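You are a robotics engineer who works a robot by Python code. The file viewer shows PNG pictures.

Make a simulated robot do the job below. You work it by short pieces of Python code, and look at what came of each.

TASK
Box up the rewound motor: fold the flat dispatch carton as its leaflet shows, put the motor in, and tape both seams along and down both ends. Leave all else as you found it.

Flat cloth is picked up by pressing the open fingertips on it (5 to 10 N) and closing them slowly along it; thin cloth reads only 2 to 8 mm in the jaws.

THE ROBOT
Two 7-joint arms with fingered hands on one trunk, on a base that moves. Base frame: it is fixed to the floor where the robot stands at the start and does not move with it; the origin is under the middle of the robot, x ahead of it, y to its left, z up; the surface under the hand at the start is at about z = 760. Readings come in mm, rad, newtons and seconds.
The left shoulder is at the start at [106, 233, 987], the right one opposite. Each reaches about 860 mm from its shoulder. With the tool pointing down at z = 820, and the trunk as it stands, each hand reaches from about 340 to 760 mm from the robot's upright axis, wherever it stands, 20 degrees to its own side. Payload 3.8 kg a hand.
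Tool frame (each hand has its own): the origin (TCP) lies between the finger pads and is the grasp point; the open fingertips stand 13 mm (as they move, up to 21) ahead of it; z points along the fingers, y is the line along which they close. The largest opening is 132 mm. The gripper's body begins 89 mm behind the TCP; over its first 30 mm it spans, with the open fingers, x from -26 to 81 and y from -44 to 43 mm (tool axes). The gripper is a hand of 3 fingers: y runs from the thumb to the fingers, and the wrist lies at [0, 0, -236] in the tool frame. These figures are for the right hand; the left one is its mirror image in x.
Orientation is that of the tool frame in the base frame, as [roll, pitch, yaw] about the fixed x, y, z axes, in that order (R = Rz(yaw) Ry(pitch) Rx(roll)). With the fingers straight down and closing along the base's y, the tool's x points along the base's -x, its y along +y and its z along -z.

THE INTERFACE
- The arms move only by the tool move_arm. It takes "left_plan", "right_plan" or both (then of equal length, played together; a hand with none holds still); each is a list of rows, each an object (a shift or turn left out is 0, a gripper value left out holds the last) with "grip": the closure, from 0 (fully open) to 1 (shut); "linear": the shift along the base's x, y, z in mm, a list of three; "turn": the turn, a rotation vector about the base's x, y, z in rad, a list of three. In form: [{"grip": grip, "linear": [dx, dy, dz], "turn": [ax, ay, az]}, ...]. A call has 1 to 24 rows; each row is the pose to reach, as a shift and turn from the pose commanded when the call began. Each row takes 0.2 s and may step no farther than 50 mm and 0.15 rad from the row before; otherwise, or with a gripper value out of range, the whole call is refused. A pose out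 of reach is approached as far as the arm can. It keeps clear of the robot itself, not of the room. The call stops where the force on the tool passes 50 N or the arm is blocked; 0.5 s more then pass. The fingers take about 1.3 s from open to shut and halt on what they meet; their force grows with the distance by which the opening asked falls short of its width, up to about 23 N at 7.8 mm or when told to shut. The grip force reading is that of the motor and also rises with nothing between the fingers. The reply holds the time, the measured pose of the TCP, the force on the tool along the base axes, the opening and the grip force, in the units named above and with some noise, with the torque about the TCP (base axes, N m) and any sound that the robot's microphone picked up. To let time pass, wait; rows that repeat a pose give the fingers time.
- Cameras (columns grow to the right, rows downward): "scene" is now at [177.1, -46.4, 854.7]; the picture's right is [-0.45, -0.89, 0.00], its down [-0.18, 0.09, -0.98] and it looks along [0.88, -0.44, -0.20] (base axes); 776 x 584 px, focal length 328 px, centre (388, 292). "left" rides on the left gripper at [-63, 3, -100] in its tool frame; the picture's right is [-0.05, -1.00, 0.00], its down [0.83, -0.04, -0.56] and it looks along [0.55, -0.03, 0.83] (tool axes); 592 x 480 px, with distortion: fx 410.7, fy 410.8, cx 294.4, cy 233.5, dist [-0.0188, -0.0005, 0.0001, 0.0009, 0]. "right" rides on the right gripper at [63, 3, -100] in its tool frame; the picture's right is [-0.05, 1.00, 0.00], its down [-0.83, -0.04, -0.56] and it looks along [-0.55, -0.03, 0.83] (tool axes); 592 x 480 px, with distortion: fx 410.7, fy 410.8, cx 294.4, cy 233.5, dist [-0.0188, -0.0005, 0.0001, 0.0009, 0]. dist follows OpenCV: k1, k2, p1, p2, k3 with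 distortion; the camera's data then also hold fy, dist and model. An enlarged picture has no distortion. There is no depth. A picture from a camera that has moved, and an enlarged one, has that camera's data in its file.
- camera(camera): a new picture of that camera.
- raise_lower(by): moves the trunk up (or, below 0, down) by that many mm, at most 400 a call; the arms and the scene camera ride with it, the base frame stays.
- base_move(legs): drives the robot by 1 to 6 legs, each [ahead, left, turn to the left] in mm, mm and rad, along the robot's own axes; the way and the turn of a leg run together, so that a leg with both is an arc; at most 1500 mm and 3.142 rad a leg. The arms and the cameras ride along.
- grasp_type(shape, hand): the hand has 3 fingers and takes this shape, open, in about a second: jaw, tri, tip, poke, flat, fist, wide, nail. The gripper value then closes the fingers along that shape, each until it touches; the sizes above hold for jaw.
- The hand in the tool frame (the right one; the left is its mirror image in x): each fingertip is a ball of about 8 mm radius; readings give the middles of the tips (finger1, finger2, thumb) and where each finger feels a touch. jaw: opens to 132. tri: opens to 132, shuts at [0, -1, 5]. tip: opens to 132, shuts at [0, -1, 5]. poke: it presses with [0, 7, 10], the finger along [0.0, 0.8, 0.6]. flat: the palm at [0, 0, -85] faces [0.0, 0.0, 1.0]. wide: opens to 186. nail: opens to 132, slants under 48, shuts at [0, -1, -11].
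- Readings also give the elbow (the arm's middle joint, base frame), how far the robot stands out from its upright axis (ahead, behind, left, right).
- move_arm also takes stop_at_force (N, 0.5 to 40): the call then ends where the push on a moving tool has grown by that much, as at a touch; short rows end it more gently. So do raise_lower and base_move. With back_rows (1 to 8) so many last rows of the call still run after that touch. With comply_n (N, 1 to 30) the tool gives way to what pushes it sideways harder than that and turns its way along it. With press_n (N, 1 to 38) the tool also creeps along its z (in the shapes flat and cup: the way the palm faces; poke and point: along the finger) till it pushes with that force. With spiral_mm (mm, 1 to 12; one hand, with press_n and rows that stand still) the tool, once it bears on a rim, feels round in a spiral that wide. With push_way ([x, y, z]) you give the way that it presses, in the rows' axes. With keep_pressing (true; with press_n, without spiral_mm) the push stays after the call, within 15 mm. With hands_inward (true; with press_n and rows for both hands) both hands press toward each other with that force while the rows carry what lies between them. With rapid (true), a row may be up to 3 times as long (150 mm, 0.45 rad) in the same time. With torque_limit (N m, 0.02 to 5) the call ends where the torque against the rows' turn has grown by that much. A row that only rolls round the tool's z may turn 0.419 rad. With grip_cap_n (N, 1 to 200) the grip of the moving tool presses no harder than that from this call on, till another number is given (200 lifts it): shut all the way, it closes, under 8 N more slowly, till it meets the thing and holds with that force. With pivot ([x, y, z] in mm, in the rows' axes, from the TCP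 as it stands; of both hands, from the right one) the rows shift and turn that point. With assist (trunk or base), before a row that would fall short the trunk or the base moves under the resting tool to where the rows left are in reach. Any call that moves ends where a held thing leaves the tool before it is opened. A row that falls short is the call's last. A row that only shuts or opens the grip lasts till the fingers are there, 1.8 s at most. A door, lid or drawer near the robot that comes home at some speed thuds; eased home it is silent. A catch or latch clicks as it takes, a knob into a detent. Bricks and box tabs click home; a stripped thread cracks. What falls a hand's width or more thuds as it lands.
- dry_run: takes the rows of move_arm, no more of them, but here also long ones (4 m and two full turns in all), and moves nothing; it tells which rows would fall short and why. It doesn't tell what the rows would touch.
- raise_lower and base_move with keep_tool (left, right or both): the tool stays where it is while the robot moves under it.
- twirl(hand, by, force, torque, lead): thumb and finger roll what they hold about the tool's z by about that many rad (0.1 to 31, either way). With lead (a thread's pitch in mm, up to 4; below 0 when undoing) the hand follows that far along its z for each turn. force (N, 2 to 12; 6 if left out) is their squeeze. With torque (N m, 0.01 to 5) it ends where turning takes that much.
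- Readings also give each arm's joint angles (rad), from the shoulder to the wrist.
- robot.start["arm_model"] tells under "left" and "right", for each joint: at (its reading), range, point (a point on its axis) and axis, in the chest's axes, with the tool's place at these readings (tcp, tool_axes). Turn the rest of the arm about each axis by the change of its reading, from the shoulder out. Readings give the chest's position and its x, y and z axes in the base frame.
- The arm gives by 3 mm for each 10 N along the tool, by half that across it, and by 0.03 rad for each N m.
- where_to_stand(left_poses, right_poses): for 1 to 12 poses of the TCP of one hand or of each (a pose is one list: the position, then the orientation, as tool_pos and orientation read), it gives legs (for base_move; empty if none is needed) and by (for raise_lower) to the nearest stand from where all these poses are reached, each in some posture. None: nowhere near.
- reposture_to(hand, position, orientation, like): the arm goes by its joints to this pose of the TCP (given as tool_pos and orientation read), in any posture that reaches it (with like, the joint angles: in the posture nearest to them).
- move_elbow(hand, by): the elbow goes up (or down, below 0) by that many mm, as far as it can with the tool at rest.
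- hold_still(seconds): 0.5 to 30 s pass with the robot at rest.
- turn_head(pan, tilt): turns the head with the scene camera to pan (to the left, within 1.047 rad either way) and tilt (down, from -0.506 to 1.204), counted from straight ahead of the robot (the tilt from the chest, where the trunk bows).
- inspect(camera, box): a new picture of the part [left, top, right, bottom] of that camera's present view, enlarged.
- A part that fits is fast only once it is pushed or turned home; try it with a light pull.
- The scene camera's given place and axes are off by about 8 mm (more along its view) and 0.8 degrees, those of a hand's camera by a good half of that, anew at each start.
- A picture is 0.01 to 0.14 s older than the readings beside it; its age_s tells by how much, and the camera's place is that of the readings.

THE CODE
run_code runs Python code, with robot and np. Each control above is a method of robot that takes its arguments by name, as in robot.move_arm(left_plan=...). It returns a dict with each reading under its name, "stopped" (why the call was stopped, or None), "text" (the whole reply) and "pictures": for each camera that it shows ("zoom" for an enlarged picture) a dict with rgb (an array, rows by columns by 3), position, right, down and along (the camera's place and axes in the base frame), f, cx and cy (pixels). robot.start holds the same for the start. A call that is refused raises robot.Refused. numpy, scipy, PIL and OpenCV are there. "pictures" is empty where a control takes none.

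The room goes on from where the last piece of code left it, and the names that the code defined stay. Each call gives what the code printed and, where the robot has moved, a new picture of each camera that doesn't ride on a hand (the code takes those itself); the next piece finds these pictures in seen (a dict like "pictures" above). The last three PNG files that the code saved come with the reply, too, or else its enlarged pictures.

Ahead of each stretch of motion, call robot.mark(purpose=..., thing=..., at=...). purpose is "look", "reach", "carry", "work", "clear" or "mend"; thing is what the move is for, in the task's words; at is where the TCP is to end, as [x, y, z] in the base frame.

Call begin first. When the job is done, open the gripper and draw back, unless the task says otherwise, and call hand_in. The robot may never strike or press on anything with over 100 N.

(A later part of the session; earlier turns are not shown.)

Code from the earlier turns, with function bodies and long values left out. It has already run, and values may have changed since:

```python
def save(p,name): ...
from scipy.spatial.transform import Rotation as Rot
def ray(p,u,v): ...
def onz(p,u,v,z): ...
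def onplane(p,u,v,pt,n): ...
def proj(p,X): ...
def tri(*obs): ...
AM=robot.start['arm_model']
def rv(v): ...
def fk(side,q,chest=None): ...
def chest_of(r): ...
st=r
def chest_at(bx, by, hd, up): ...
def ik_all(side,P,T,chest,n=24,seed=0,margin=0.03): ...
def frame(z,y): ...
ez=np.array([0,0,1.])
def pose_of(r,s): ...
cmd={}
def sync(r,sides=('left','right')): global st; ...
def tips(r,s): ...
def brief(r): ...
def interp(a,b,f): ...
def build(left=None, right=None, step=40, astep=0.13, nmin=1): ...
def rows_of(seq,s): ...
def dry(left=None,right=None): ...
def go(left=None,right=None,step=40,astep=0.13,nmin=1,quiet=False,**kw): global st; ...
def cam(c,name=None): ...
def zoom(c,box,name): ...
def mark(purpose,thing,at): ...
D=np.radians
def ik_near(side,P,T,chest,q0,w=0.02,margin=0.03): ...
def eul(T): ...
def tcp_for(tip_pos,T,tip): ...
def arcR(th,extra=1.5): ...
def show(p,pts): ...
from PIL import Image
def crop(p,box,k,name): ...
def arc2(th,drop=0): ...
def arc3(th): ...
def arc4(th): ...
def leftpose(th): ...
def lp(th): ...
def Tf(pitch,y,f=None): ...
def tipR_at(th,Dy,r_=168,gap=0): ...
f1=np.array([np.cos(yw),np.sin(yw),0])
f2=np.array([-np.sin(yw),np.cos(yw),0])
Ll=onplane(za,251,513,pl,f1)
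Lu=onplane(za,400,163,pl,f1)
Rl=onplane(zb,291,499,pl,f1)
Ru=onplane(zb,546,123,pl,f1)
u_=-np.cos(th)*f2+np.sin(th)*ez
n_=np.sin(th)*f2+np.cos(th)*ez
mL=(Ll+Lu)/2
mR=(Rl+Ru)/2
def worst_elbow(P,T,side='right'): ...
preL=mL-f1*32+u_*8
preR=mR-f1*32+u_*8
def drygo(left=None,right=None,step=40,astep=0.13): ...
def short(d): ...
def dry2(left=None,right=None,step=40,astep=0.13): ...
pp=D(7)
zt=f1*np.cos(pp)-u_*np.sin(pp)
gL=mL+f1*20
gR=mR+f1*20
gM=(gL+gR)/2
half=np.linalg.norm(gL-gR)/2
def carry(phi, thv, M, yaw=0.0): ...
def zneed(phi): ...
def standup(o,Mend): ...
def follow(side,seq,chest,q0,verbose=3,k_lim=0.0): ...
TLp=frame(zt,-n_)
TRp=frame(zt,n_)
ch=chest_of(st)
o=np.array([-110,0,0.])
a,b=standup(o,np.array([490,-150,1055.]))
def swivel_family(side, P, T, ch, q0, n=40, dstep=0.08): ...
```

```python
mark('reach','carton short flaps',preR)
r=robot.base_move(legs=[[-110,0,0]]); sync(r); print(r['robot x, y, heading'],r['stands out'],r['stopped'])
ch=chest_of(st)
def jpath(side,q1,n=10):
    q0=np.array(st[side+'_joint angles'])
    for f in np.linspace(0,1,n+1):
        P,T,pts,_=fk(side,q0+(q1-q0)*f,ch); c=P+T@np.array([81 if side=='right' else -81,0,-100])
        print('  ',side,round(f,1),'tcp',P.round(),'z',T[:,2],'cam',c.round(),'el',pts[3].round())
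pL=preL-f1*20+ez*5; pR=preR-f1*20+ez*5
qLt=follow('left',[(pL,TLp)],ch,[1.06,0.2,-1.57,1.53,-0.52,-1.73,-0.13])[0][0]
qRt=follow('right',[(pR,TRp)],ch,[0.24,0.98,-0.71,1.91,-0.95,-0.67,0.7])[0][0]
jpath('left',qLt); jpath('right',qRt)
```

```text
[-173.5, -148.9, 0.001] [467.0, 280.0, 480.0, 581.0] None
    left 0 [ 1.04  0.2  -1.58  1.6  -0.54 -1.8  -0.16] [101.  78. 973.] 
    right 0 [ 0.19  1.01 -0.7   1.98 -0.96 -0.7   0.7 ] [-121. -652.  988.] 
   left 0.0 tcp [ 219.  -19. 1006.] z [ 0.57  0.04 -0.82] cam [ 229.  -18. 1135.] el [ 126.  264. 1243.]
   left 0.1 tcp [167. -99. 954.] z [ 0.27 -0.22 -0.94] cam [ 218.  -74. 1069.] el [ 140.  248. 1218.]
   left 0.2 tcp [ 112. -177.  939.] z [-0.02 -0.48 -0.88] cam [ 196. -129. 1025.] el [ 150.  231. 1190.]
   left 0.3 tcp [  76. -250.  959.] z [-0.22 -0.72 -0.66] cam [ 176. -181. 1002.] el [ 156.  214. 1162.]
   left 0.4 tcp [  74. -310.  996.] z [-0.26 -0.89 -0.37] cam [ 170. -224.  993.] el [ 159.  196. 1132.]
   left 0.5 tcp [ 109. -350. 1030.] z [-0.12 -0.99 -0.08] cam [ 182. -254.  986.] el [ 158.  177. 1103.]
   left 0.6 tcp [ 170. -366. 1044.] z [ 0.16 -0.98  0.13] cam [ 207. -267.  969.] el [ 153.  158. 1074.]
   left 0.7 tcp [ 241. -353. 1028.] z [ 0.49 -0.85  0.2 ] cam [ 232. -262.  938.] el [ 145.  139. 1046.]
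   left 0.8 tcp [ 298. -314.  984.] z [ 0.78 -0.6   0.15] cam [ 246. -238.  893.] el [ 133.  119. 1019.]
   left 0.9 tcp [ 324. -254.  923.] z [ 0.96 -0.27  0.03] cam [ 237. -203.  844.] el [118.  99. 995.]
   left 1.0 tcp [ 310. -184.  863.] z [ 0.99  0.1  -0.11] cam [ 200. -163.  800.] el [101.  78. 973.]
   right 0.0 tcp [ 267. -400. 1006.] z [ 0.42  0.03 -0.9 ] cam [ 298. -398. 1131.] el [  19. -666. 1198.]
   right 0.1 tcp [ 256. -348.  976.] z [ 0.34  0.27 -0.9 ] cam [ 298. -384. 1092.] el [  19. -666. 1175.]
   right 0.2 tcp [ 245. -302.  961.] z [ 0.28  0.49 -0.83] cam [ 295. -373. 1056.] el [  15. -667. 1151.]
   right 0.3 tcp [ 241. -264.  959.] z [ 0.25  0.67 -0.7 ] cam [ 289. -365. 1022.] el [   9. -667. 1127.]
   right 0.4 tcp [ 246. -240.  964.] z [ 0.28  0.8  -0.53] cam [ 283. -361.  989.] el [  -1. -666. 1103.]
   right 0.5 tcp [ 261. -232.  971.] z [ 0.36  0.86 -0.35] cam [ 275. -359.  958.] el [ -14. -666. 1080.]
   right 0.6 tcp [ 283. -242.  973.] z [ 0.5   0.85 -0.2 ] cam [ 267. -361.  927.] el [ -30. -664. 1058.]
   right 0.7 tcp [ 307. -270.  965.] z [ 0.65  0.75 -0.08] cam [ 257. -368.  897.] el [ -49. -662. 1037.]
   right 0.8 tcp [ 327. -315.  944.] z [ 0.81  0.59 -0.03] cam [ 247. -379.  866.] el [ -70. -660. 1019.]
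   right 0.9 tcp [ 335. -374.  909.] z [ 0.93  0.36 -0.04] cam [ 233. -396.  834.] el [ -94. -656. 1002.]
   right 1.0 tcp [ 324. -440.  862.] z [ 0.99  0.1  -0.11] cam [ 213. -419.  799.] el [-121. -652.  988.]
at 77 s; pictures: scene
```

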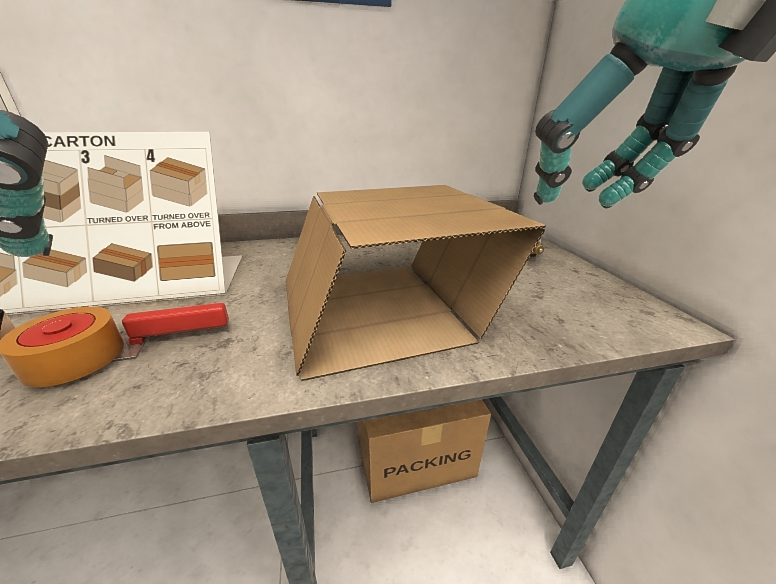

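```python
S9=seen['scene']
print(onz(S9,302,379,762),onz(S9,477,343,762))
TLp=frame(zt,n_)
o=np.zeros(3); a,b=standup(o,np.array([400,-150,1055.]))
seqL=build(left=[(preL,TLp,0.6),(gL,TLp,None)])['left']+a
_=follow('left',seqL,ch,st['left_joint angles'],2)
print(short(dry2(left=[(preL,TLp,0.6),(gL,TLp,None)]+a,step=50,astep=0.2)))
pR=preR-f1*40+ez*5
qRt=follow('right',[(pR,TRp)],ch,[0.24,0.98,-0.71,1.91,-0.95,-0.67,0.7])[0][0]
jpath('right',qRt,5)
```

```text
[ 362.28 -147.47  762.  ] [ 373.59 -397.13  762.  ]
    left 0 [ 1.71  0.9  -1.5   2.46 -2.25  1.67  0.42] [ 149.  226. 1238.] 
    left 2 [ 1.69  0.64 -1.7   2.3  -2.55  1.8   0.48] [ 177.  152. 1202.] 
    left 4 [ 1.69  0.38 -1.9   2.06 -2.73  1.85  0.53] [ 182.   77. 1174.] 
    left 6 [ 1.7   0.11 -2.12  1.73 -2.79  1.84  0.59] [ 167.   -2. 1147.] 
    left 8 [ 1.67 -0.02 -2.25  1.45 -2.8   1.73  0.6 ] [ 151.  -33. 1125.] 
    left 10 [ 1.74  0.06 -2.24  1.51 -2.8   1.67  0.61] [ 163.  -17. 1155.] 
    left 12 [ 1.79  0.36 -1.98  1.78 -2.77  1.58  0.41] [ 182.   61. 1203.] 
    left 14 [ 1.7   0.59 -1.63  1.89 -2.64  1.52  0.09] [ 179.  136. 1205.] 
    left 16 [ 1.74  0.72 -1.46  1.88 -2.33  1.45 -0.11] [ 170.  169. 1231.] 
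    left 18 [ 1.78  0.79 -1.37  1.76 -2.01  1.42 -0.3 ] [ 163.  186. 1253.] 
    left 20 [ 1.8   0.8  -1.31  1.58 -1.75  1.47 -0.49] [ 160.  187. 1261.] 
    left 22 [ 1.8   0.76 -1.28  1.35 -1.56  1.57 -0.66] [ 164.  177. 1261.] 
    left 24 [ 1.8   0.68 -1.28  1.06 -1.43  1.7  -0.82] [ 171.  153. 1253.] 
    left 25 [ 1.81  0.62 -1.3   0.87 -1.38  1.79 -0.91] [ 175.  132. 1251.] 
every row is in reach
    right 0 [ 0.13  1.03 -0.7   2.03 -0.99 -0.72  0.71] [-135. -656.  992.] 
   right 0.0 tcp [ 267. -400. 1006.] z [ 0.42  0.03 -0.9 ] cam [ 298. -398. 1131.] el [  19. -666. 1198.]
   right 0.2 tcp [ 242. -302.  958.] z [ 0.27  0.49 -0.83] cam [ 292. -374. 1053.] el [  13. -668. 1150.]
   right 0.4 tcp [ 239. -241.  959.] z [ 0.28  0.8  -0.53] cam [ 275. -361.  985.] el [  -6. -669. 1102.]
   right 0.6 tcp [ 271. -243.  968.] z [ 0.49  0.85 -0.2 ] cam [ 255. -362.  923.] el [ -38. -668. 1058.]
   right 0.8 tcp [ 311. -316.  940.] z [ 0.81  0.59 -0.03] cam [ 230. -380.  863.] el [ -82. -664. 1020.]
   right 1.0 tcp [ 304. -441.  862.] z [ 0.99  0.1  -0.11] cam [ 193. -420.  799.] el [-135. -656.  992.]
at 77 s; pictures: scene
```

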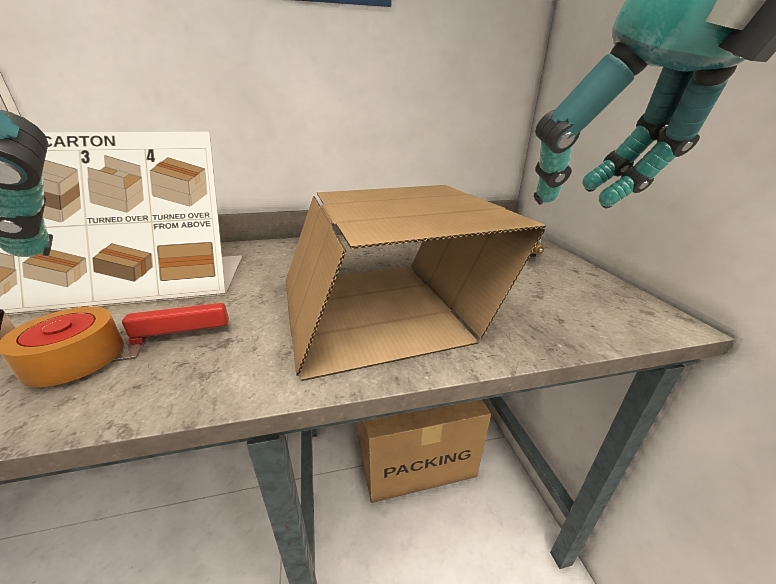

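```python
mark('reach','carton short flaps',preR)
r=robot.reposture_to(hand='right',position=[float(x) for x in pR],orientation=eul(TRp),like=[float(x) for x in qRt]); sync(r); brief(r)
print(short(dry2(left=[(preL,TLp,0.6),(gL,TLp,None)]+a,right=[(preR,TRp,0.6),(gR,TRp,None)]+b,step=50,astep=0.2)))
```

```text
t 80.3 stopped: None
  left [219.7, -19.3, 1008.1] [-3.14, 0.609, -3.066] F [-0.1, -0.2, -0.4] M [0.03, -0.01, -0.01] w 40.6 gf 0.1 
      q [1.676, 1.04, -1.351, 2.499, -2.08, 1.627, 0.349] el [125.0, 265.7, 1244.7]
  right [303.2, -443.1, 861.6] [1.838, 1.143, 1.918] F [-0.7, -0.1, 0.1] M [-0.04, -0.01, -0.03] w 39.6 gf 0.0 
      q [0.11, 1.011, -0.66, 2.032, -0.998, -0.696, 0.695] el [-142.0, -653.0, 986.9]
  * stops so far 1
every row is in reach
at 80 s; pictures: scene
```

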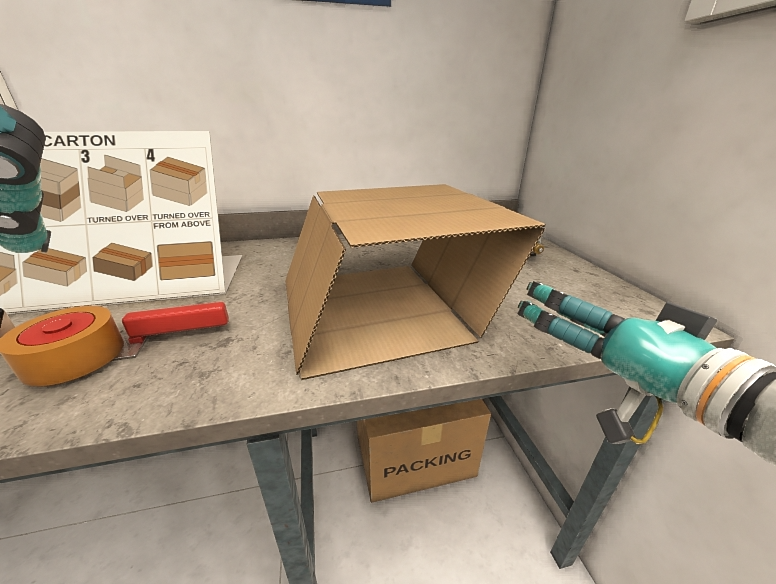

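```python
mark('reach','carton short flaps',preR)
r=go(left=[(preL,TLp,0.6)],right=[(preR,TRp,0.6)],step=30)
L5=cam('left','l.png'); R5=cam('right','r.png')
from PIL import ImageDraw
def overlay(p,pts,name,lines=()):
    im=Image.fromarray(np.asarray(p['rgb']).astype(np.uint8)); d=ImageDraw.Draw(im)
    for X in pts:
        u,v=proj(p,X)[0]; d.ellipse([u-3,v-3,u+3,v+3],outline=(255,0,0))
    for X,Y in lines:
        q=proj(p,np.linspace(X,Y,12)); d.line([tuple(x) for x in q],fill=(0,0,255))
    im.save(name)
overlay(L5,[mL],'l.png',[(Ll,Lu)]); overlay(R5,[mR],'r.png',[(Rl,Ru)])
```

```text
t 82.5 stopped: None
  left [329.6, -182.2, 856.8] [1.847, 1.144, 1.929] F [0.0, -0.1, -0.4] M [0.01, -0.06, -0.01] w 53.4 gf 0.0 
      q [1.752, -0.098, -2.323, 1.518, -2.655, 1.759, 0.714] el [143.6, -63.3, 1140.3]
  right [344.3, -438.9, 857.8] [1.852, 1.144, 1.921] F [-0.9, -0.5, -0.5] M [-0.01, -0.01, 0.05] w 51.6 gf 0.1 
      q [0.222, 0.958, -0.679, 1.922, -0.93, -0.661, 0.658] el [-110.5, -641.6, 974.5]
  * left joints allow a turn about the tool's z of [3.84, -2.443]
  * right joints allow a turn about the tool's z of [5.061, -4.189]
  * stops so far 1
at 82 s; pictures: scene, l.png, r.png
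```

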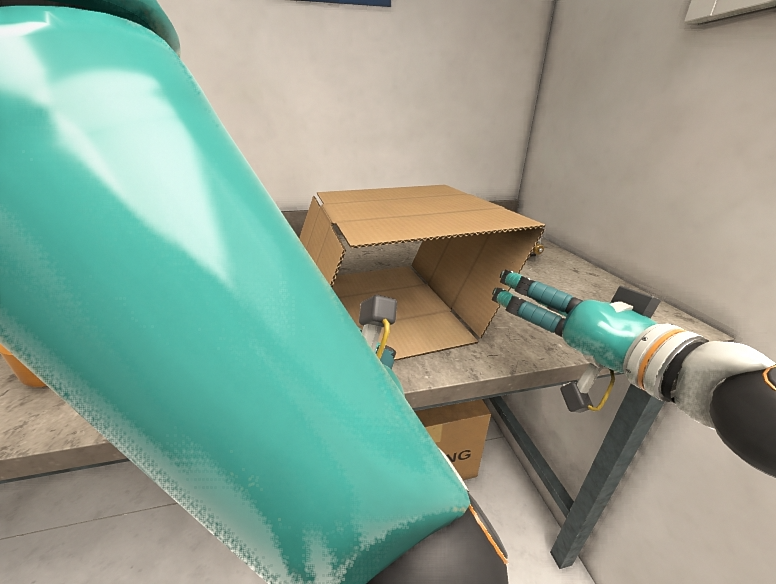

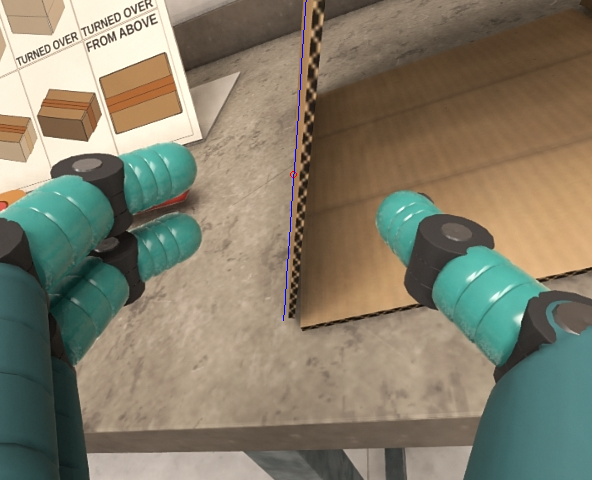

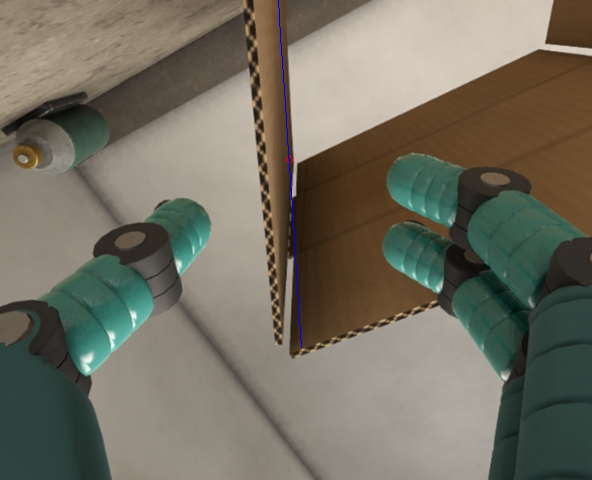

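```python
eL=onplane(L5,306,174,mL,f1); eR=onplane(R5,262,162,mR,f1); print((eL-mL)@n_,(eR-mR)@n_)
gL=mL+f1*20+n_*((eL-mL)@n_); gR=mR+f1*20+n_*((eR-mR)@n_)*0.9
print(gL,gR,np.linalg.norm(gL-gR),(gL-gR)@ez,(gL-gR)@f1)
mark('reach','carton short flaps',gR)
r=go(left=[(gL,TLp,0.7),(gL,TLp,1.0),(gL,TLp,1.0)],right=[(gR,TRp,0.7),(gR,TRp,1.0),(gR,TRp,1.0)],step=14)
L5=cam('left','l.png'); R5=cam('right','r.png')
```

```text
-4.278356073567201 -9.430177075221948
[ 382.29 -181.3   848.99] [ 395.91 -441.23  846.15] 260.302265081557 2.8449340219799524 -7.10008761128437e-14
t 86.1 stopped: None
  left [381.5, -180.1, 848.4] [1.858, 1.141, 1.939] F [-0.3, 1.0, -0.3] M [0.05, 0.0, 0.03] w 0.2 gf 23.3 
      q [1.714, -0.082, -2.361, 1.344, -2.69, 1.595, 0.667] el [141.1, -52.8, 1131.2]
  right [395.7, -441.1, 847.2] [1.85, 1.141, 1.923] F [0.2, 0.1, 0.3] M [0.02, 0.0, 0.03] w 1.9 gf 23.2 
      q [0.349, 0.888, -0.7, 1.728, -0.934, -0.579, 0.696] el [-74.3, -620.4, 966.6]
  * left_mean force [-0.71, 0.45, 0.45]
  * left_touch [[-10.4, 1.8, 5.6], [12.6, 1.9, 5.5], [-0.2, -1.2, 3.3]]
  * right_mean force [0.3, -0.49, -0.05]
  * right_touch [[12.1, -0.4, 3.7], [-11.0, 0.1, 4.1], [-0.3, -4.3, 1.8]]
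  * left joints allow a turn about the tool's z of [3.84, -2.443]
  * right joints allow a turn about the tool's z of [5.236, -4.712]
  * stops so far 1
at 86 s; pictures: scene, l.png, r.png
```

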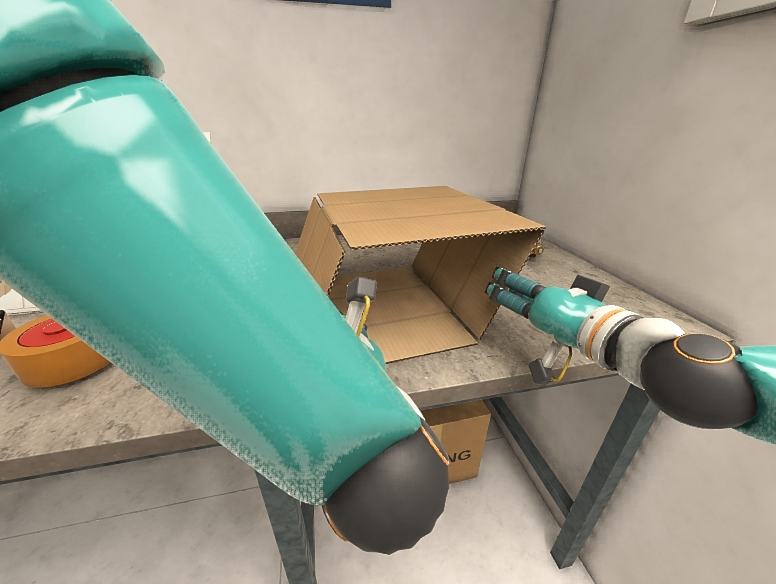

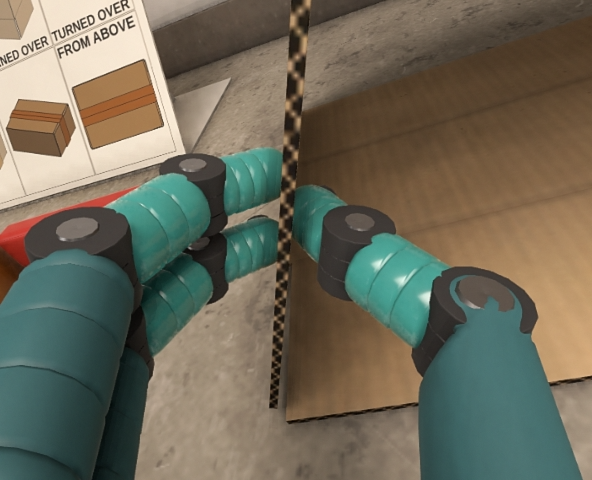

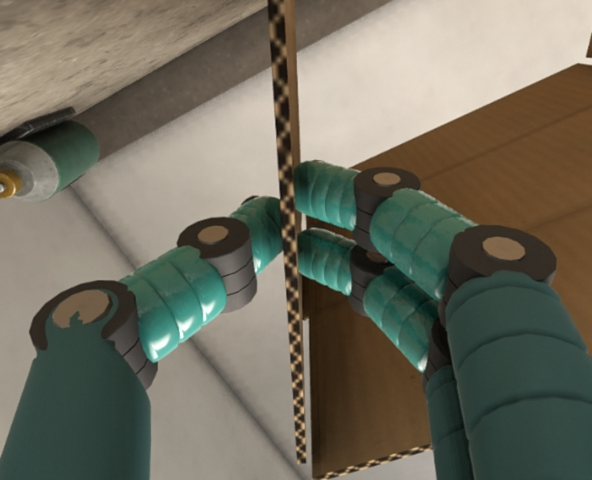

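```python
gM=(gL+gR)/2; hv=(gL-gR)/2
def carry(phi,thv,M,yaw=0.0):
    Rr=rv(ez*D(yaw))@rv(f2*D(phi)); Rs=rv(-f1*D(thv-66.5))
    return (M+Rr@hv,Rr@Rs@TLp,None),(M-Rr@hv,Rr@Rs@TRp,None)
Mend=np.array([385,-205,1055.])
Lw=[];Rw=[]; N=22
for k in range(1,N+1):
    f=min(1,k/18); phi=90*np.clip((k-2)/16,0,1); M=gM+(Mend-gM)*np.array([f,f*f,0])
    M[2]=(zneed(phi)+min(35,13*k+2)) if phi<66 else 1061-6*(phi-66)/24
    thv=66.5+(146-66.5)*(0.35*k/N+0.65*(k/N)**3)
    x,y=carry(phi,thv,M,-3*f); Lw.append(x); Rw.append(y)
print(short(dry2(Lw,Rw,step=50,astep=0.149)), len(build(Lw,Rw,50,0.149)['left']), min(worst_elbow(P,T) for P,T,g in Rw))
```

```text
every row is in reach 22 -667
at 86 s; pictures: scene
```

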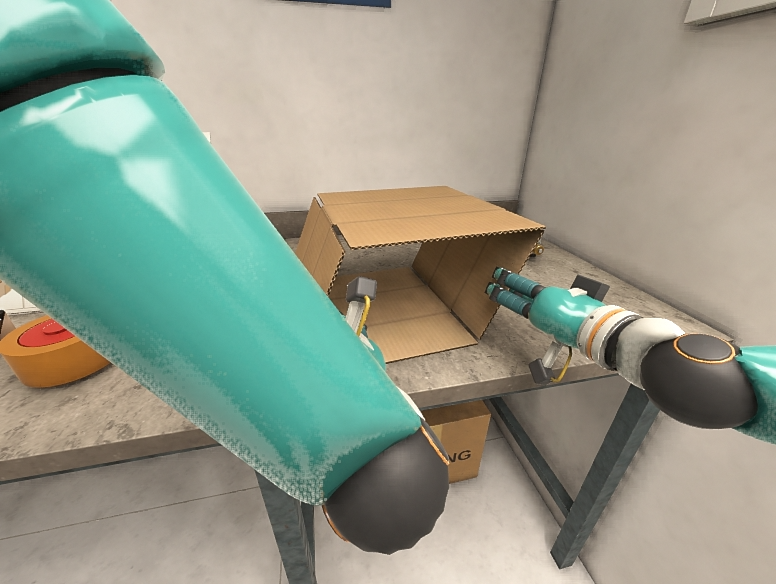

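```python
mark('carry','carton',Rw[-1][0])
r=go(Lw+[Lw[-1]]*2,Rw+[Rw[-1]]*2,step=50,astep=0.149)
L5=cam('left','l.png'); R5=cam('right','r.png')
```

```text
t 91.3 stopped: None
  left [383.5, -75.6, 1053.7] [3.139, -0.122, -2.167] F [-1.7, 0.4, -0.8] M [0.02, 0.05, -0.17] w 0.2 gf 23.1 
      q [2.021, 0.649, -1.758, 1.038, -0.935, 1.445, 0.108] el [161.6, 126.2, 1307.2]
  right [385.0, -333.5, 1055.4] [-3.139, -0.122, -2.165] F [2.2, -0.9, -1.1] M [0.01, -0.04, -0.16] w 1.9 gf 22.8 
      q [1.721, 0.763, -1.183, 1.122, 1.602, -1.852, -1.824] el [160.9, -481.8, 1237.9]
  * left_mean force [-1.41, -0.31, -0.78]
  * left_touch [[-11.0, -0.2, 5.5], [12.4, 4.8, 5.6], [-1.0, -0.7, 4.4]]
  * right_mean force [0.79, -0.15, -0.57]
  * right_touch [[12.5, 2.1, 4.6], [-10.2, -1.6, 3.9], [-0.8, -4.3, 2.9]]
  * left joints allow a turn about the tool's z of [3.142, -3.142]
  * right joints allow a turn about the tool's z of [4.712, -1.047]
  * stops so far 1
at 91 s; pictures: scene, l.png, r.png
```

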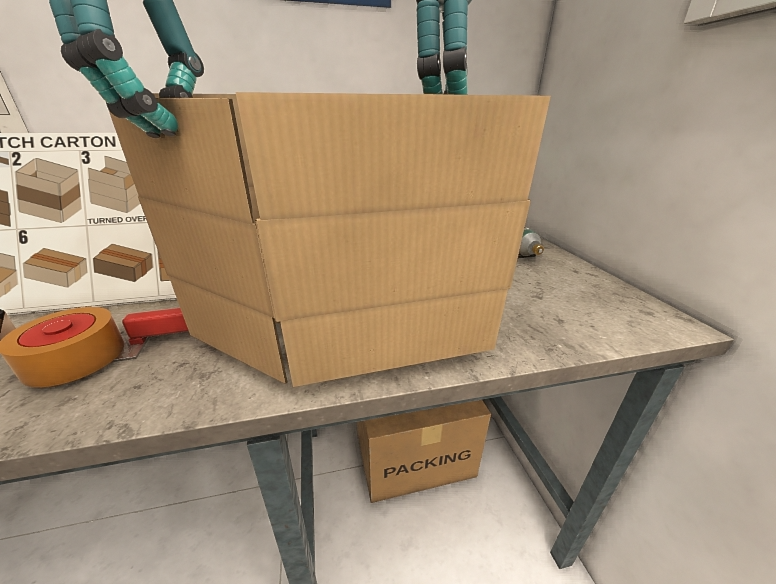

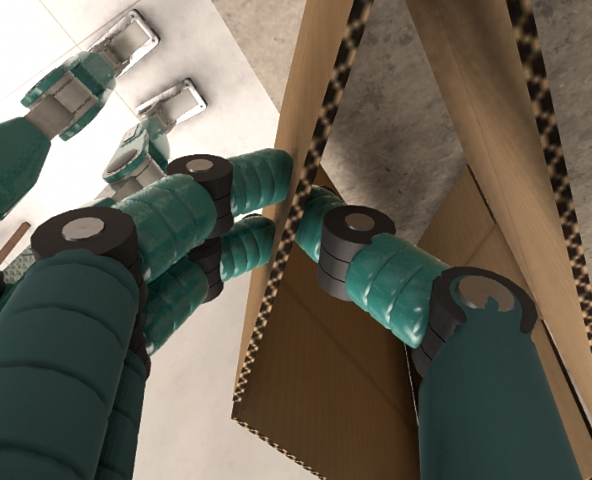

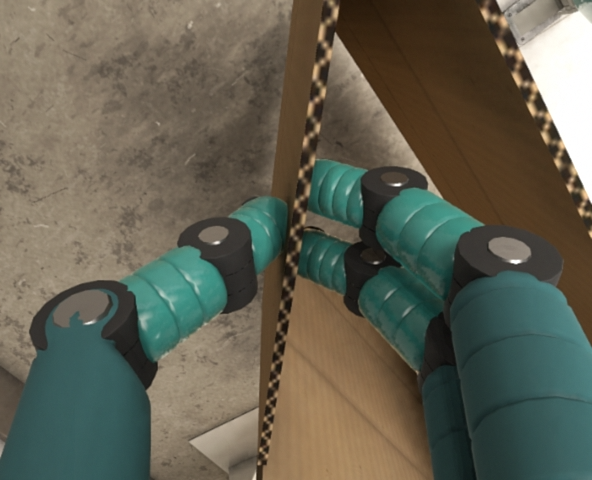

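```python
def ang(p,a,b,z):
    X=onz(p,*a,z);Y=onz(p,*b,z); d=Y-X; return round(float(np.degrees(np.arctan2(d[1],d[0]))),1),X.round(),Y.round()
zt_=1075
print('L short',ang(L5,(238,403),(364,2),zt_)); print('L near long',ang(L5,(234,418),(324,479),zt_)); print('L far long',ang(L5,(519,2),(590,330),zt_))
print('R short',ang(R5,(262,465),(332,2),zt_)); print('R long',ang(R5,(486,2),(591,228),zt_))
```

```text
L short (45.2, array([ 335., -120., 1075.]), array([ 425.,  -29., 1075.]))
L near long (-90.7, array([ 327., -129., 1075.]), array([ 326., -200., 1075.]))
L far long (-90.1, array([ 445.,  -41., 1075.]), array([ 445., -137., 1075.]))
R short (-134.5, array([ 444., -273., 1075.]), array([ 346., -372., 1075.]))
R long (89.6, array([ 323., -355., 1075.]), array([ 323., -296., 1075.]))
at 91 s; pictures: none, as the robot has not moved
```

```python
Mend=(cmd['left'][0]+cmd['right'][0])/2
def shear(ths,M=None):
    w=[carry(90,t,Mend if M is None else M,-3) for t in ths]; return [x[0] for x in w],[x[1] for x in w]
mark('work','carton',cmd['right'][0])
r=go(*shear([152,158,163,163,163,163,163]),step=50,astep=0.149)
L5=cam('left','l.png'); R5=cam('right','r.png')
```

```text
t 92.9 stopped: None
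  left [385.0, -76.4, 1052.4] [3.136, -0.123, -1.881] F [-4.1, -1.9, -0.5] M [0.03, 0.03, -0.5] w 0.2 gf 22.8 
      q [2.04, 0.675, -1.789, 1.096, -0.918, 1.382, 0.405] el [156.8, 130.1, 1316.2]
  right [384.7, -333.2, 1057.0] [-3.135, -0.115, -1.877] F [3.9, 2.5, -0.7] M [0.01, -0.02, -0.49] w 2.4 gf 23.8 
      q [1.712, 0.778, -1.171, 1.173, 1.574, -1.838, -2.084] el [162.0, -488.2, 1241.7]
  * left_mean force [-3.66, -1.4, -0.65]
  * left_touch [[-8.4, -1.2, 4.8], [13.7, 9.5, 7.7], [-1.5, -2.3, 4.2]]
  * right_mean force [3.64, 1.56, -0.21]
  * right_touch [[13.8, 6.0, 4.5], [-8.8, -4.8, 2.6], [-2.9, -5.7, 2.7]]
  * left joints allow a turn about the tool's z of [3.491, -2.967]
  * right joints allow a turn about the tool's z of [5.061, -0.873]
  * stops so far 1
at 93 s; pictures: scene, l.png, r.png
```

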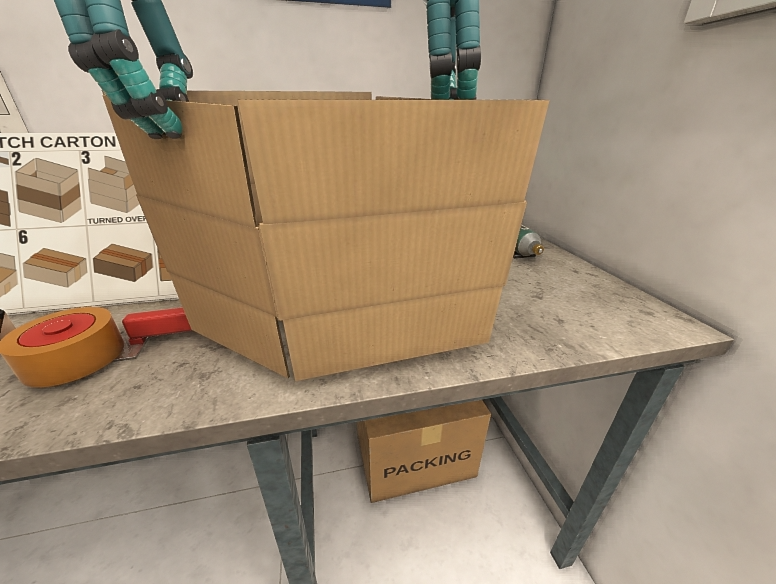

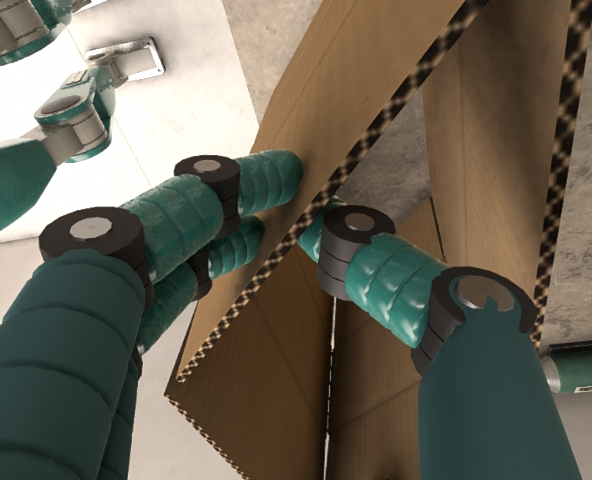

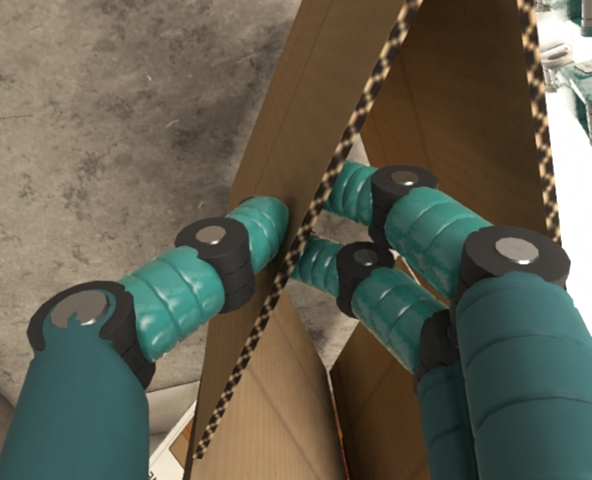

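```python
mark('carry','carton',cmd['right'][0])
r=go(*shear(list(np.linspace(155,90,9))+[90]*5),step=50,astep=0.149)
L5=cam('left','l.png'); R5=cam('right','r.png')
```

```text
t 95.8 stopped: None
  left [386.8, -75.1, 1054.9] [3.14, -0.122, -3.135] F [1.0, -0.8, -0.4] M [0.0, 0.04, 0.03] w 0.2 gf 23.5 
      q [1.97, 0.548, -1.639, 0.883, -1.07, 1.628, -0.862] el [172.2, 95.9, 1290.0]
  right [383.5, -333.3, 1055.1] [-3.141, -0.121, -3.135] F [0.3, -0.3, -0.1] M [0.0, -0.03, 0.01] w 2.2 gf 22.8 
      q [1.71, 0.773, -1.168, 1.058, 1.686, -1.84, -0.909] el [159.7, -490.5, 1238.7]
  * left_mean force [0.31, 0.18, -0.85]
  * left_touch [[-10.5, 2.2, 6.4], [11.4, 3.7, 4.5], [0.5, -0.3, 4.1]]
  * right_mean force [0.17, -0.32, -0.51]
  * right_touch [[11.6, 0.4, 2.8], [-10.8, -0.7, 4.1], [0.0, -3.8, 2.6]]
  * left joints allow a turn about the tool's z of [2.094, -4.189]
  * right joints allow a turn about the tool's z of [3.84, -2.094]
  * stops so far 1
at 96 s; pictures: scene, l.png, r.png
```

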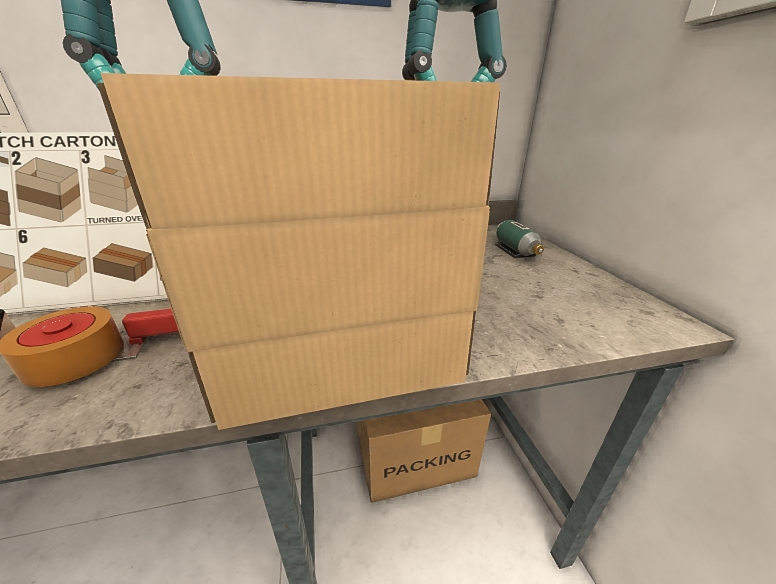

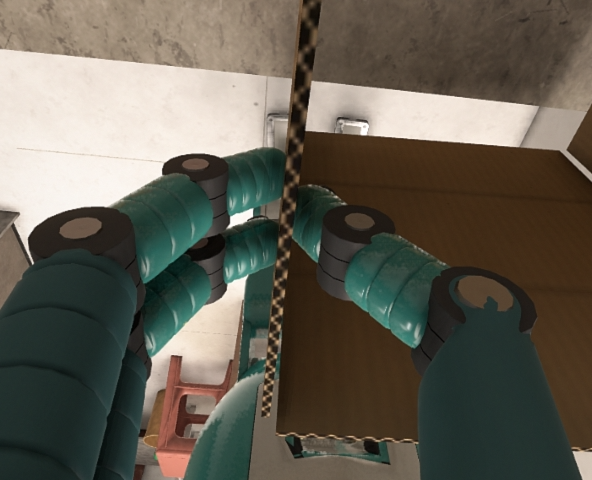

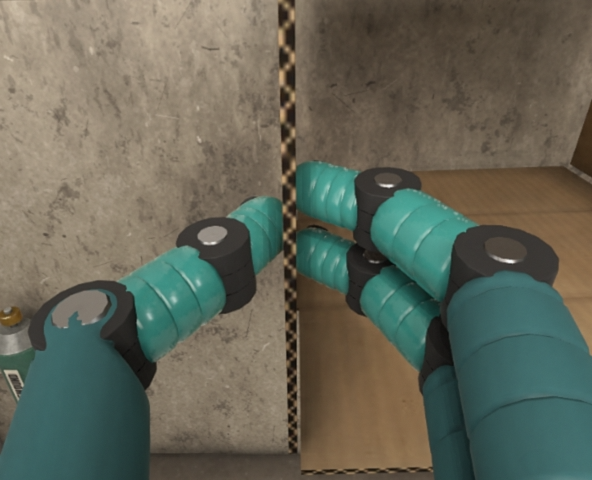

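```python
ex=np.array([1.,0,0]); ey=np.array([0,1.,0])
TAU=30; GA,GB=188,34
def gun_tool(O,a,c,tau=None):
    tau=TAU if tau is None else tau
    b=np.cross(c,a); z=c*np.cos(D(tau))-a*np.sin(D(tau))
    return O+GA*a+GB*b, frame(z,-b)
def lean(g,t=ey): return ez*np.cos(D(g))+t*np.sin(D(g))
def tape_seq(Bc,top,t=ey):
    c=np.cross(t,ez); O=lambda s,h: np.array([Bc[0],Bc[1],top])+t*s+ez*h
    k=[(O(-175,-55),0),(O(-144,-55),0),(O(-144,0),0),(O(-131,12.5),0),(O(-60,12.5),0),(O(40,12.5),15),(O(131,12.5),40),(O(144,0),55),(O(144,-55),62),(O(170,-70),30)]
    return [gun_tool(o_,lean(g,t),c)+(None,) for o_,g in k]
def dens(seq,P0T0):
    out=[];cur=P0T0
    for P,T,g in seq:
        n=max(1,int(np.ceil(max(np.linalg.norm(P-cur[0])/40,Rot.from_matrix(T@cur[1].T).magnitude()/0.13))))
        out+=[interp(cur,(P,T),(j+1)/n) for j in range(n)]; cur=(P,T)
    return out
Og=np.array([539,254,788.]); ag=-ey; cg=-ez
for base in ((-70,-240),):
  ch=chest_at(*base,0,200); Bc=(500,-265)
  Pg,Tg=gun_tool(Og,ag,cg)
  s0=(np.array([500,-135,1055.]),cmd['left'][1])
  ts=tape_seq(Bc,950)
  seq=dens([(Pg+ez*150,Tg,None),(Pg,Tg,None),(Pg+ez*200,Tg,None),(ts[0][0]+ez*150+ey*150,ts[0][1],None),(ts[0][0]+ez*150,ts[0][1],None)],s0)
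  f=follow('left',seq,ch,st['left_joint angles'],5)
  print('tape'); q=f[-1][0]; cur=seq[-1]
  for w in ts:
      f=follow('left',dens([w],cur),ch,q,0); q=f[-1][0]; cur=w[:2]; print('  ',w[0].round(),q,f[-1][1].round(),round(max(x[2] for x in f),3))
  zt_=np.array([np.cos(D(22))*np.cos(D(22)),np.cos(D(22))*np.sin(D(22)),-np.sin(D(22))])
  for sg in (1,-1):
    Th=frame(zt_,sg*np.cross(ez,zt_)); Ph=np.array([500,-225,965.])
    print('holder y',Th[:,1],'cam side',Th[:,0])
    f=follow('right',dens([(Ph,Th,None)],(np.array([500,-395,1055.]),cmd['right'][1])),ch,st['right_joint angles'],30)
```

```text
left 0 [ 1.95  0.59 -1.65  0.84 -1.1   1.68 -1.07] [ 275.   20. 1278.] 
    left 5 [ 1.88  0.6  -1.73  0.85 -1.26  1.72 -1.72] [ 279.   33. 1256.] 
    left 10 [ 1.83  0.72 -1.82  1.08 -1.47  1.6  -2.22] [ 272.   75. 1246.] 
    left 15 [ 1.63  0.65 -1.9   1.04 -1.64  1.37 -2.37] [ 276.   76. 1174.] 
    left 20 [ 1.83  0.79 -1.86  1.2  -1.57  1.54 -2.4 ] [ 265.   97. 1251.] 
    left 25 [ 1.99  0.89 -1.71  1.38 -1.45  1.5  -1.94] [ 245.  109. 1307.] 
    left 30 [ 2.11  0.9  -1.61  1.59 -1.53  1.3  -1.21] [ 231.  101. 1344.] 
    left 35 [ 2.25  0.72 -1.59  1.67 -1.83  1.25 -0.36] [ 230.   37. 1376.] 
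    left 40 [ 2.35  0.27 -1.57  1.26 -1.97  1.35  0.02] [ 218. -111. 1370.] 
    left 42 [ 2.37 -0.02 -1.54  0.81 -1.93  1.32 -0.14] [ 189. -195. 1335.] 
tape
   [ 500. -474. 1083.] [ 2.18 -0.08 -1.71  0.98 -2.1   1.25  0.17] [ 214. -195. 1274.] 0.0
   [ 500. -443. 1083.] [ 2.19  0.03 -1.72  1.17 -2.12  1.27  0.25] [ 229. -166. 1291.] 0.0
   [ 500. -443. 1138.] [ 2.26  0.08 -1.66  1.15 -2.05  1.29  0.15] [ 221. -160. 1318.] 0.0
   [ 500. -430. 1150.] [ 2.27  0.13 -1.66  1.21 -2.04  1.3   0.15] [ 224. -146. 1330.] 0.0
   [ 500. -359. 1150.] [ 2.26  0.36 -1.69  1.52 -2.09  1.31  0.25] [ 238.  -78. 1353.] 0.0
   [ 500. -209. 1153.] [ 2.16  0.9  -1.71  2.02 -2.31  1.15  0.48] [ 226.   98. 1356.] 0.0
   [ 500.  -39. 1128.] [ 1.85  1.52 -1.68  2.2  -2.64  0.62  0.69] [ 115.  264. 1293.] 0.0
   [ 500.   13. 1086.] [ 1.05  1.58 -1.01  2.12 -2.84  0.37  0.82] [  73.  301. 1212.] 0.0
   [ 500.   29. 1013.] [ 0.53  1.34 -0.56  2.   -2.84  0.26  0.61] [  51.  302. 1106.] 0.001
   [ 500.  -30. 1060.] [ 1.72  1.44 -1.7   2.2  -2.82  0.73  0.65] [ 137.  259. 1269.] 0.0
holder y [-0.37  0.93  0.  ] cam side [-0.35 -0.14 -0.93]
    right 0 [ 1.69  0.73 -1.1   1.14  1.59 -1.76 -0.82] [ 272. -567. 1224.] 
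    right 10 [ 1.24  0.7  -1.27  1.94  0.04 -1.11 -0.14] [ 242. -600. 1080.] 
holder y [ 0.37 -0.93 -0.  ] cam side [0.35 0.14 0.93]
    right 0 [ 1.72  0.69 -1.13  0.94  1.7  -1.82 -0.81] [ 276. -552. 1230.] 
    right 21 [ 0.78  0.38 -0.7   1.92 -0.02 -1.12  2.32] [ 163. -549.  940.]
at 96 s; pictures: none, as the robot has not moved
```

```python
ch=chest_at(-70,-240,0,200)
def flip(q): 
    q=np.array(q,float); q[4]+=np.pi if q[4]<0 else -np.pi; q[5]*=-1; q[6]+=np.pi if q[6]<0 else -np.pi; return q
def swivel_table(side,P,T,ch,q0):
    save_rg=[list(x) for x in AM[side]['range']]
    AM[side]['range'][4]=[-9,9]; AM[side]['range'][6]=[-9,9]
    try: fam=swivel_family(side,P,T,ch,q0,n=25,dstep=0.1)
    finally: AM[side]['range']=save_rg
    return fam
for TAU in (30,40):
  ts=tape_seq((500,-265),950); print('TAU',TAU)
  for i,q0 in ((1,[2.19,0.03,-1.72,1.17,-2.12,1.27,0.25]),(4,[2.26,0.36,-1.69,1.52,-2.09,1.31,0.25]),(6,[1.85,1.52,-1.68,2.2,-2.64,0.62,0.69]),(8,[1.85,1.52,-1.68,2.2,-2.64,0.62,0.69])):
    print(' pose',i)
    for q,e in swivel_table('left',ts[i][0],ts[i][1],ch,q0)[::3]:
        if e[1]>-150: print('    ',q,e.round())
TAU=30
```

```text
TAU 30
 pose 1
     [ 1.79 -0.02 -1.18  1.17 -2.7   1.57 -0.08] [ 253. -147. 1183.]
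 pose 4
     [ 1.44 -0.08 -0.57  1.5  -3.25  1.82 -0.67] [ 244. -126. 1088.]
     [ 1.61  0.13 -0.84  1.51 -2.89  1.8  -0.38] [ 273.  -86. 1148.]
     [ 1.82  0.28 -1.13  1.52 -2.56  1.68 -0.1 ] [ 280.  -64. 1224.]
     [ 2.08  0.36 -1.46  1.52 -2.27  1.48  0.13] [ 263.  -64. 1304.]
     [ 2.35  0.34 -1.8   1.52 -2.01  1.22  0.3 ] [ 223.  -89. 1374.]
     [ 2.61  0.22 -2.14  1.51 -1.76  0.91  0.41] [ 167. -135. 1419.]
 pose 6
     [ 0.96 -0.13  0.54  2.17 -2.93  1.8  -1.27] [186. -72. 962.]
     [ 0.83  0.18  0.29  2.16 -2.71  1.68 -0.92] [177.  29. 944.]
     [ 0.77  0.53  0.07  2.16 -2.53  1.48 -0.59] [163. 134. 969.]
     [ 0.79  0.89 -0.16  2.16 -2.41  1.24 -0.28] [ 146.  220. 1035.]
     [ 0.92  1.21 -0.46  2.17 -2.38  1.    0.01] [ 131.  268. 1123.]
     [ 1.17  1.41 -0.84  2.18 -2.43  0.81  0.27] [ 121.  279. 1198.]
     [ 1.5   1.5  -1.26  2.19 -2.52  0.7   0.48] [ 117.  275. 1251.]
     [ 1.85  1.52 -1.68  2.2  -2.64  0.62  0.69] [ 115.  264. 1293.]
     [ 2.17  1.47 -2.08  2.19 -2.81  0.56  0.94] [ 115.  246. 1333.]
     [ 2.43  1.37 -2.42  2.18 -3.03  0.52  1.28] [ 116.  218. 1376.]
 pose 8
     [ 0.69 -0.13  0.8   2.01 -2.45  1.53 -1.3 ] [120. -45. 904.]
     [ 0.49  0.13  0.5   2.   -2.29  1.28 -1.04] [ 79.  44. 882.]
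     [ 0.37  0.46  0.24  1.99 -2.19  0.98 -0.78] [ 48. 143. 901.]
     [ 0.33  0.81 -0.    1.99 -2.17  0.67 -0.49] [ 33. 228. 959.]
     [ 0.37  1.09 -0.24  1.99 -2.31  0.43 -0.13] [  36.  278. 1030.]
     [ 0.46  1.26 -0.44  2.   -2.59  0.3   0.3 ] [  45.  297. 1080.]
     [ 0.56  1.37 -0.61  2.   -2.94  0.26  0.73] [  53.  303. 1114.]
     [ 0.68  1.44 -0.79  2.01 -3.29  0.25  1.15] [  62.  305. 1143.]
     [ 0.87  1.51 -1.04  2.02 -3.62  0.29  1.54] [  72.  303. 1172.]
     [ 1.14  1.55 -1.38  2.03 -3.86  0.36  1.85] [  85.  297. 1204.]
     [ 1.46  1.55 -1.78  2.03 -4.02  0.45  2.08] [ 100.  287. 1236.]
     [ 1.8   1.48 -2.21  2.02 -4.12  0.58  2.28] [ 121.  268. 1271.]
TAU 40
 pose 1
 pose 4
     [ 1.52 -0.11 -0.46  1.38 -3.13  1.89 -0.72] [ 246. -139. 1113.]
     [ 1.66  0.1  -0.74  1.39 -2.75  1.84 -0.44] [ 271.  -98. 1164.]
     [ 1.85  0.26 -1.05  1.4  -2.4   1.69 -0.2 ] [ 278.  -71. 1232.]
     [ 2.08  0.35 -1.39  1.4  -2.08  1.46 -0.03] [ 262.  -65. 1306.]
     [ 2.34  0.35 -1.74  1.4  -1.8   1.19  0.08] [ 226.  -83. 1372.]
     [ 2.57  0.26 -2.09  1.4  -1.5   0.9   0.11] [ 177. -122. 1416.]
 pose 6
     [ 1.07 -0.06  0.61  2.06 -2.85  1.98 -1.27] [213. -55. 989.]
     [ 0.92  0.24  0.34  2.05 -2.55  1.82 -0.92] [200.  44. 971.]
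     [ 0.85  0.58  0.11  2.05 -2.32  1.58 -0.64] [180. 143. 994.]
     [ 0.85  0.93 -0.14  2.05 -2.15  1.28 -0.41] [ 156.  224. 1056.]
     [ 0.97  1.24 -0.45  2.06 -2.04  0.98 -0.21] [ 134.  269. 1141.]
     [ 1.24  1.44 -0.86  2.07 -2.02  0.74 -0.06] [ 120.  279. 1213.]
     [ 1.58  1.52 -1.29  2.08 -2.05  0.58  0.07] [ 113.  274. 1264.]
     [ 1.93  1.53 -1.73  2.08 -2.12  0.45  0.22] [ 109.  263. 1304.]
     [ 2.25  1.48 -2.13  2.07 -2.28  0.33  0.45] [ 107.  246. 1343.]
     [ 2.46  1.4  -2.41  2.07 -2.57  0.24  0.82] [ 107.  224. 1376.]
 pose 8
     [ 0.78 -0.04  0.86  1.9  -5.53 -1.72  1.84] [149. -20. 920.]
     [ 0.58  0.2   0.56  1.89 -5.31 -1.46  2.06] [107.  63. 899.]
     [ 0.45  0.52  0.29  1.88 -5.12 -1.14  2.24] [ 71. 156. 918.]
     [ 0.4   0.86  0.02  1.88 -4.96 -0.79  2.39] [ 50. 237. 976.]
     [ 0.45  1.18 -0.28  1.88 -4.81 -0.44  2.49] [  48.  288. 1060.]
     [ 0.64  1.42 -0.66  1.89 -4.64 -0.16  2.5 ] [  60.  304. 1135.]
     [ 0.81  1.5  -0.9   1.9  -4.29 -0.04  2.22] [  68.  304. 1167.]
     [ 0.85  1.51 -0.96  1.9  -3.87 -0.02  1.81] [  70.  304. 1173.]
     [ 0.87  1.51 -0.98  1.9  -3.44 -0.02  1.39] [  71.  303. 1176.]
     [ 0.88  1.52 -1.    1.9  -3.01 -0.02  0.97] [  72.  303. 1178.]
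     [ 0.9   1.52 -1.02  1.9  -2.59 -0.02  0.55] [  72.  303. 1180.]
     [ 0.93  1.53 -1.06  1.9  -2.16 -0.03  0.13] [  74.  302. 1184.]
     [ 1.05  1.55 -1.22  1.91 -1.77 -0.08 -0.24] [  78.  300. 1198.]
     [ 1.38  1.57 -1.63  1.91 -1.6  -0.21 -0.34] [  92.  291. 1231.]
     [ 1.73  1.53 -2.08  1.9  -1.53 -0.36 -0.34] [ 109.  276. 1265.]
     [ 2.05  1.4  -2.53  1.89 -1.45 -0.56 -0.3 ] [ 136.  246. 1306.]
at 96 s; pictures: none, as the robot has not moved
```

```python
mark('carry','carton',[500,-395,1013])
r=robot.base_move(legs=[[104,-101,0]]); sync(r); print(r['robot x, y, heading'],r['stands out'],r['stopped'])
Mc=(cmd['left'][0]+cmd['right'][0])/2; print(Mc,cmd['left'][0]-cmd['right'][0])
Mt=np.array([500,-265,1030.])
lw,rw=shear([90],Mt); lw2,rw2=shear([90],Mt-ez*30)
print(short(dry2(lw+lw2,rw+rw2)))
r=go(lw,rw,step=20)
S10=cam('scene'); L5=cam('left','l.png'); R5=cam('right','r.png')
```

```text
[-64.8, -253.8, -0.005] [660.0, 280.0, 324.0, 407.0] None
[ 490.6  -306.25 1053.75] [  1.8 259.3  -1.3]
every row is in reach
t 98.9 stopped: None
  left [502.7, -134.7, 1031.0] [3.14, -0.124, 3.138] F [-0.3, -0.1, -1.3] M [0.03, 0.04, -0.03] w 0.2 gf 23.0 
      q [1.916, 0.618, -1.649, 0.909, -1.1, 1.599, -0.932] el [278.1, 19.6, 1275.3]
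  right [499.2, -395.9, 1031.1] [-3.138, -0.125, 3.141] F [-0.1, -0.2, -0.3] M [0.01, -0.02, 0.01] w 2.1 gf 23.4 
      q [1.705, 0.654, -1.176, 0.969, 1.655, -1.805, -0.887] el [278.1, -556.1, 1224.3]
  * left_touch [[-10.9, 2.3, 5.1], [11.8, 3.8, 5.2], [-0.2, -0.7, 3.6]]
  * right_touch [[11.8, 0.4, 4.3], [-11.1, -0.8, 4.8], [0.0, -4.3, 3.5]]
  * left joints allow a turn about the tool's z of [2.094, -4.189]
  * right joints allow a turn about the tool's z of [3.84, -2.094]
  * stops so far 1
at 99 s; pictures: scene, l.png, r.png
```

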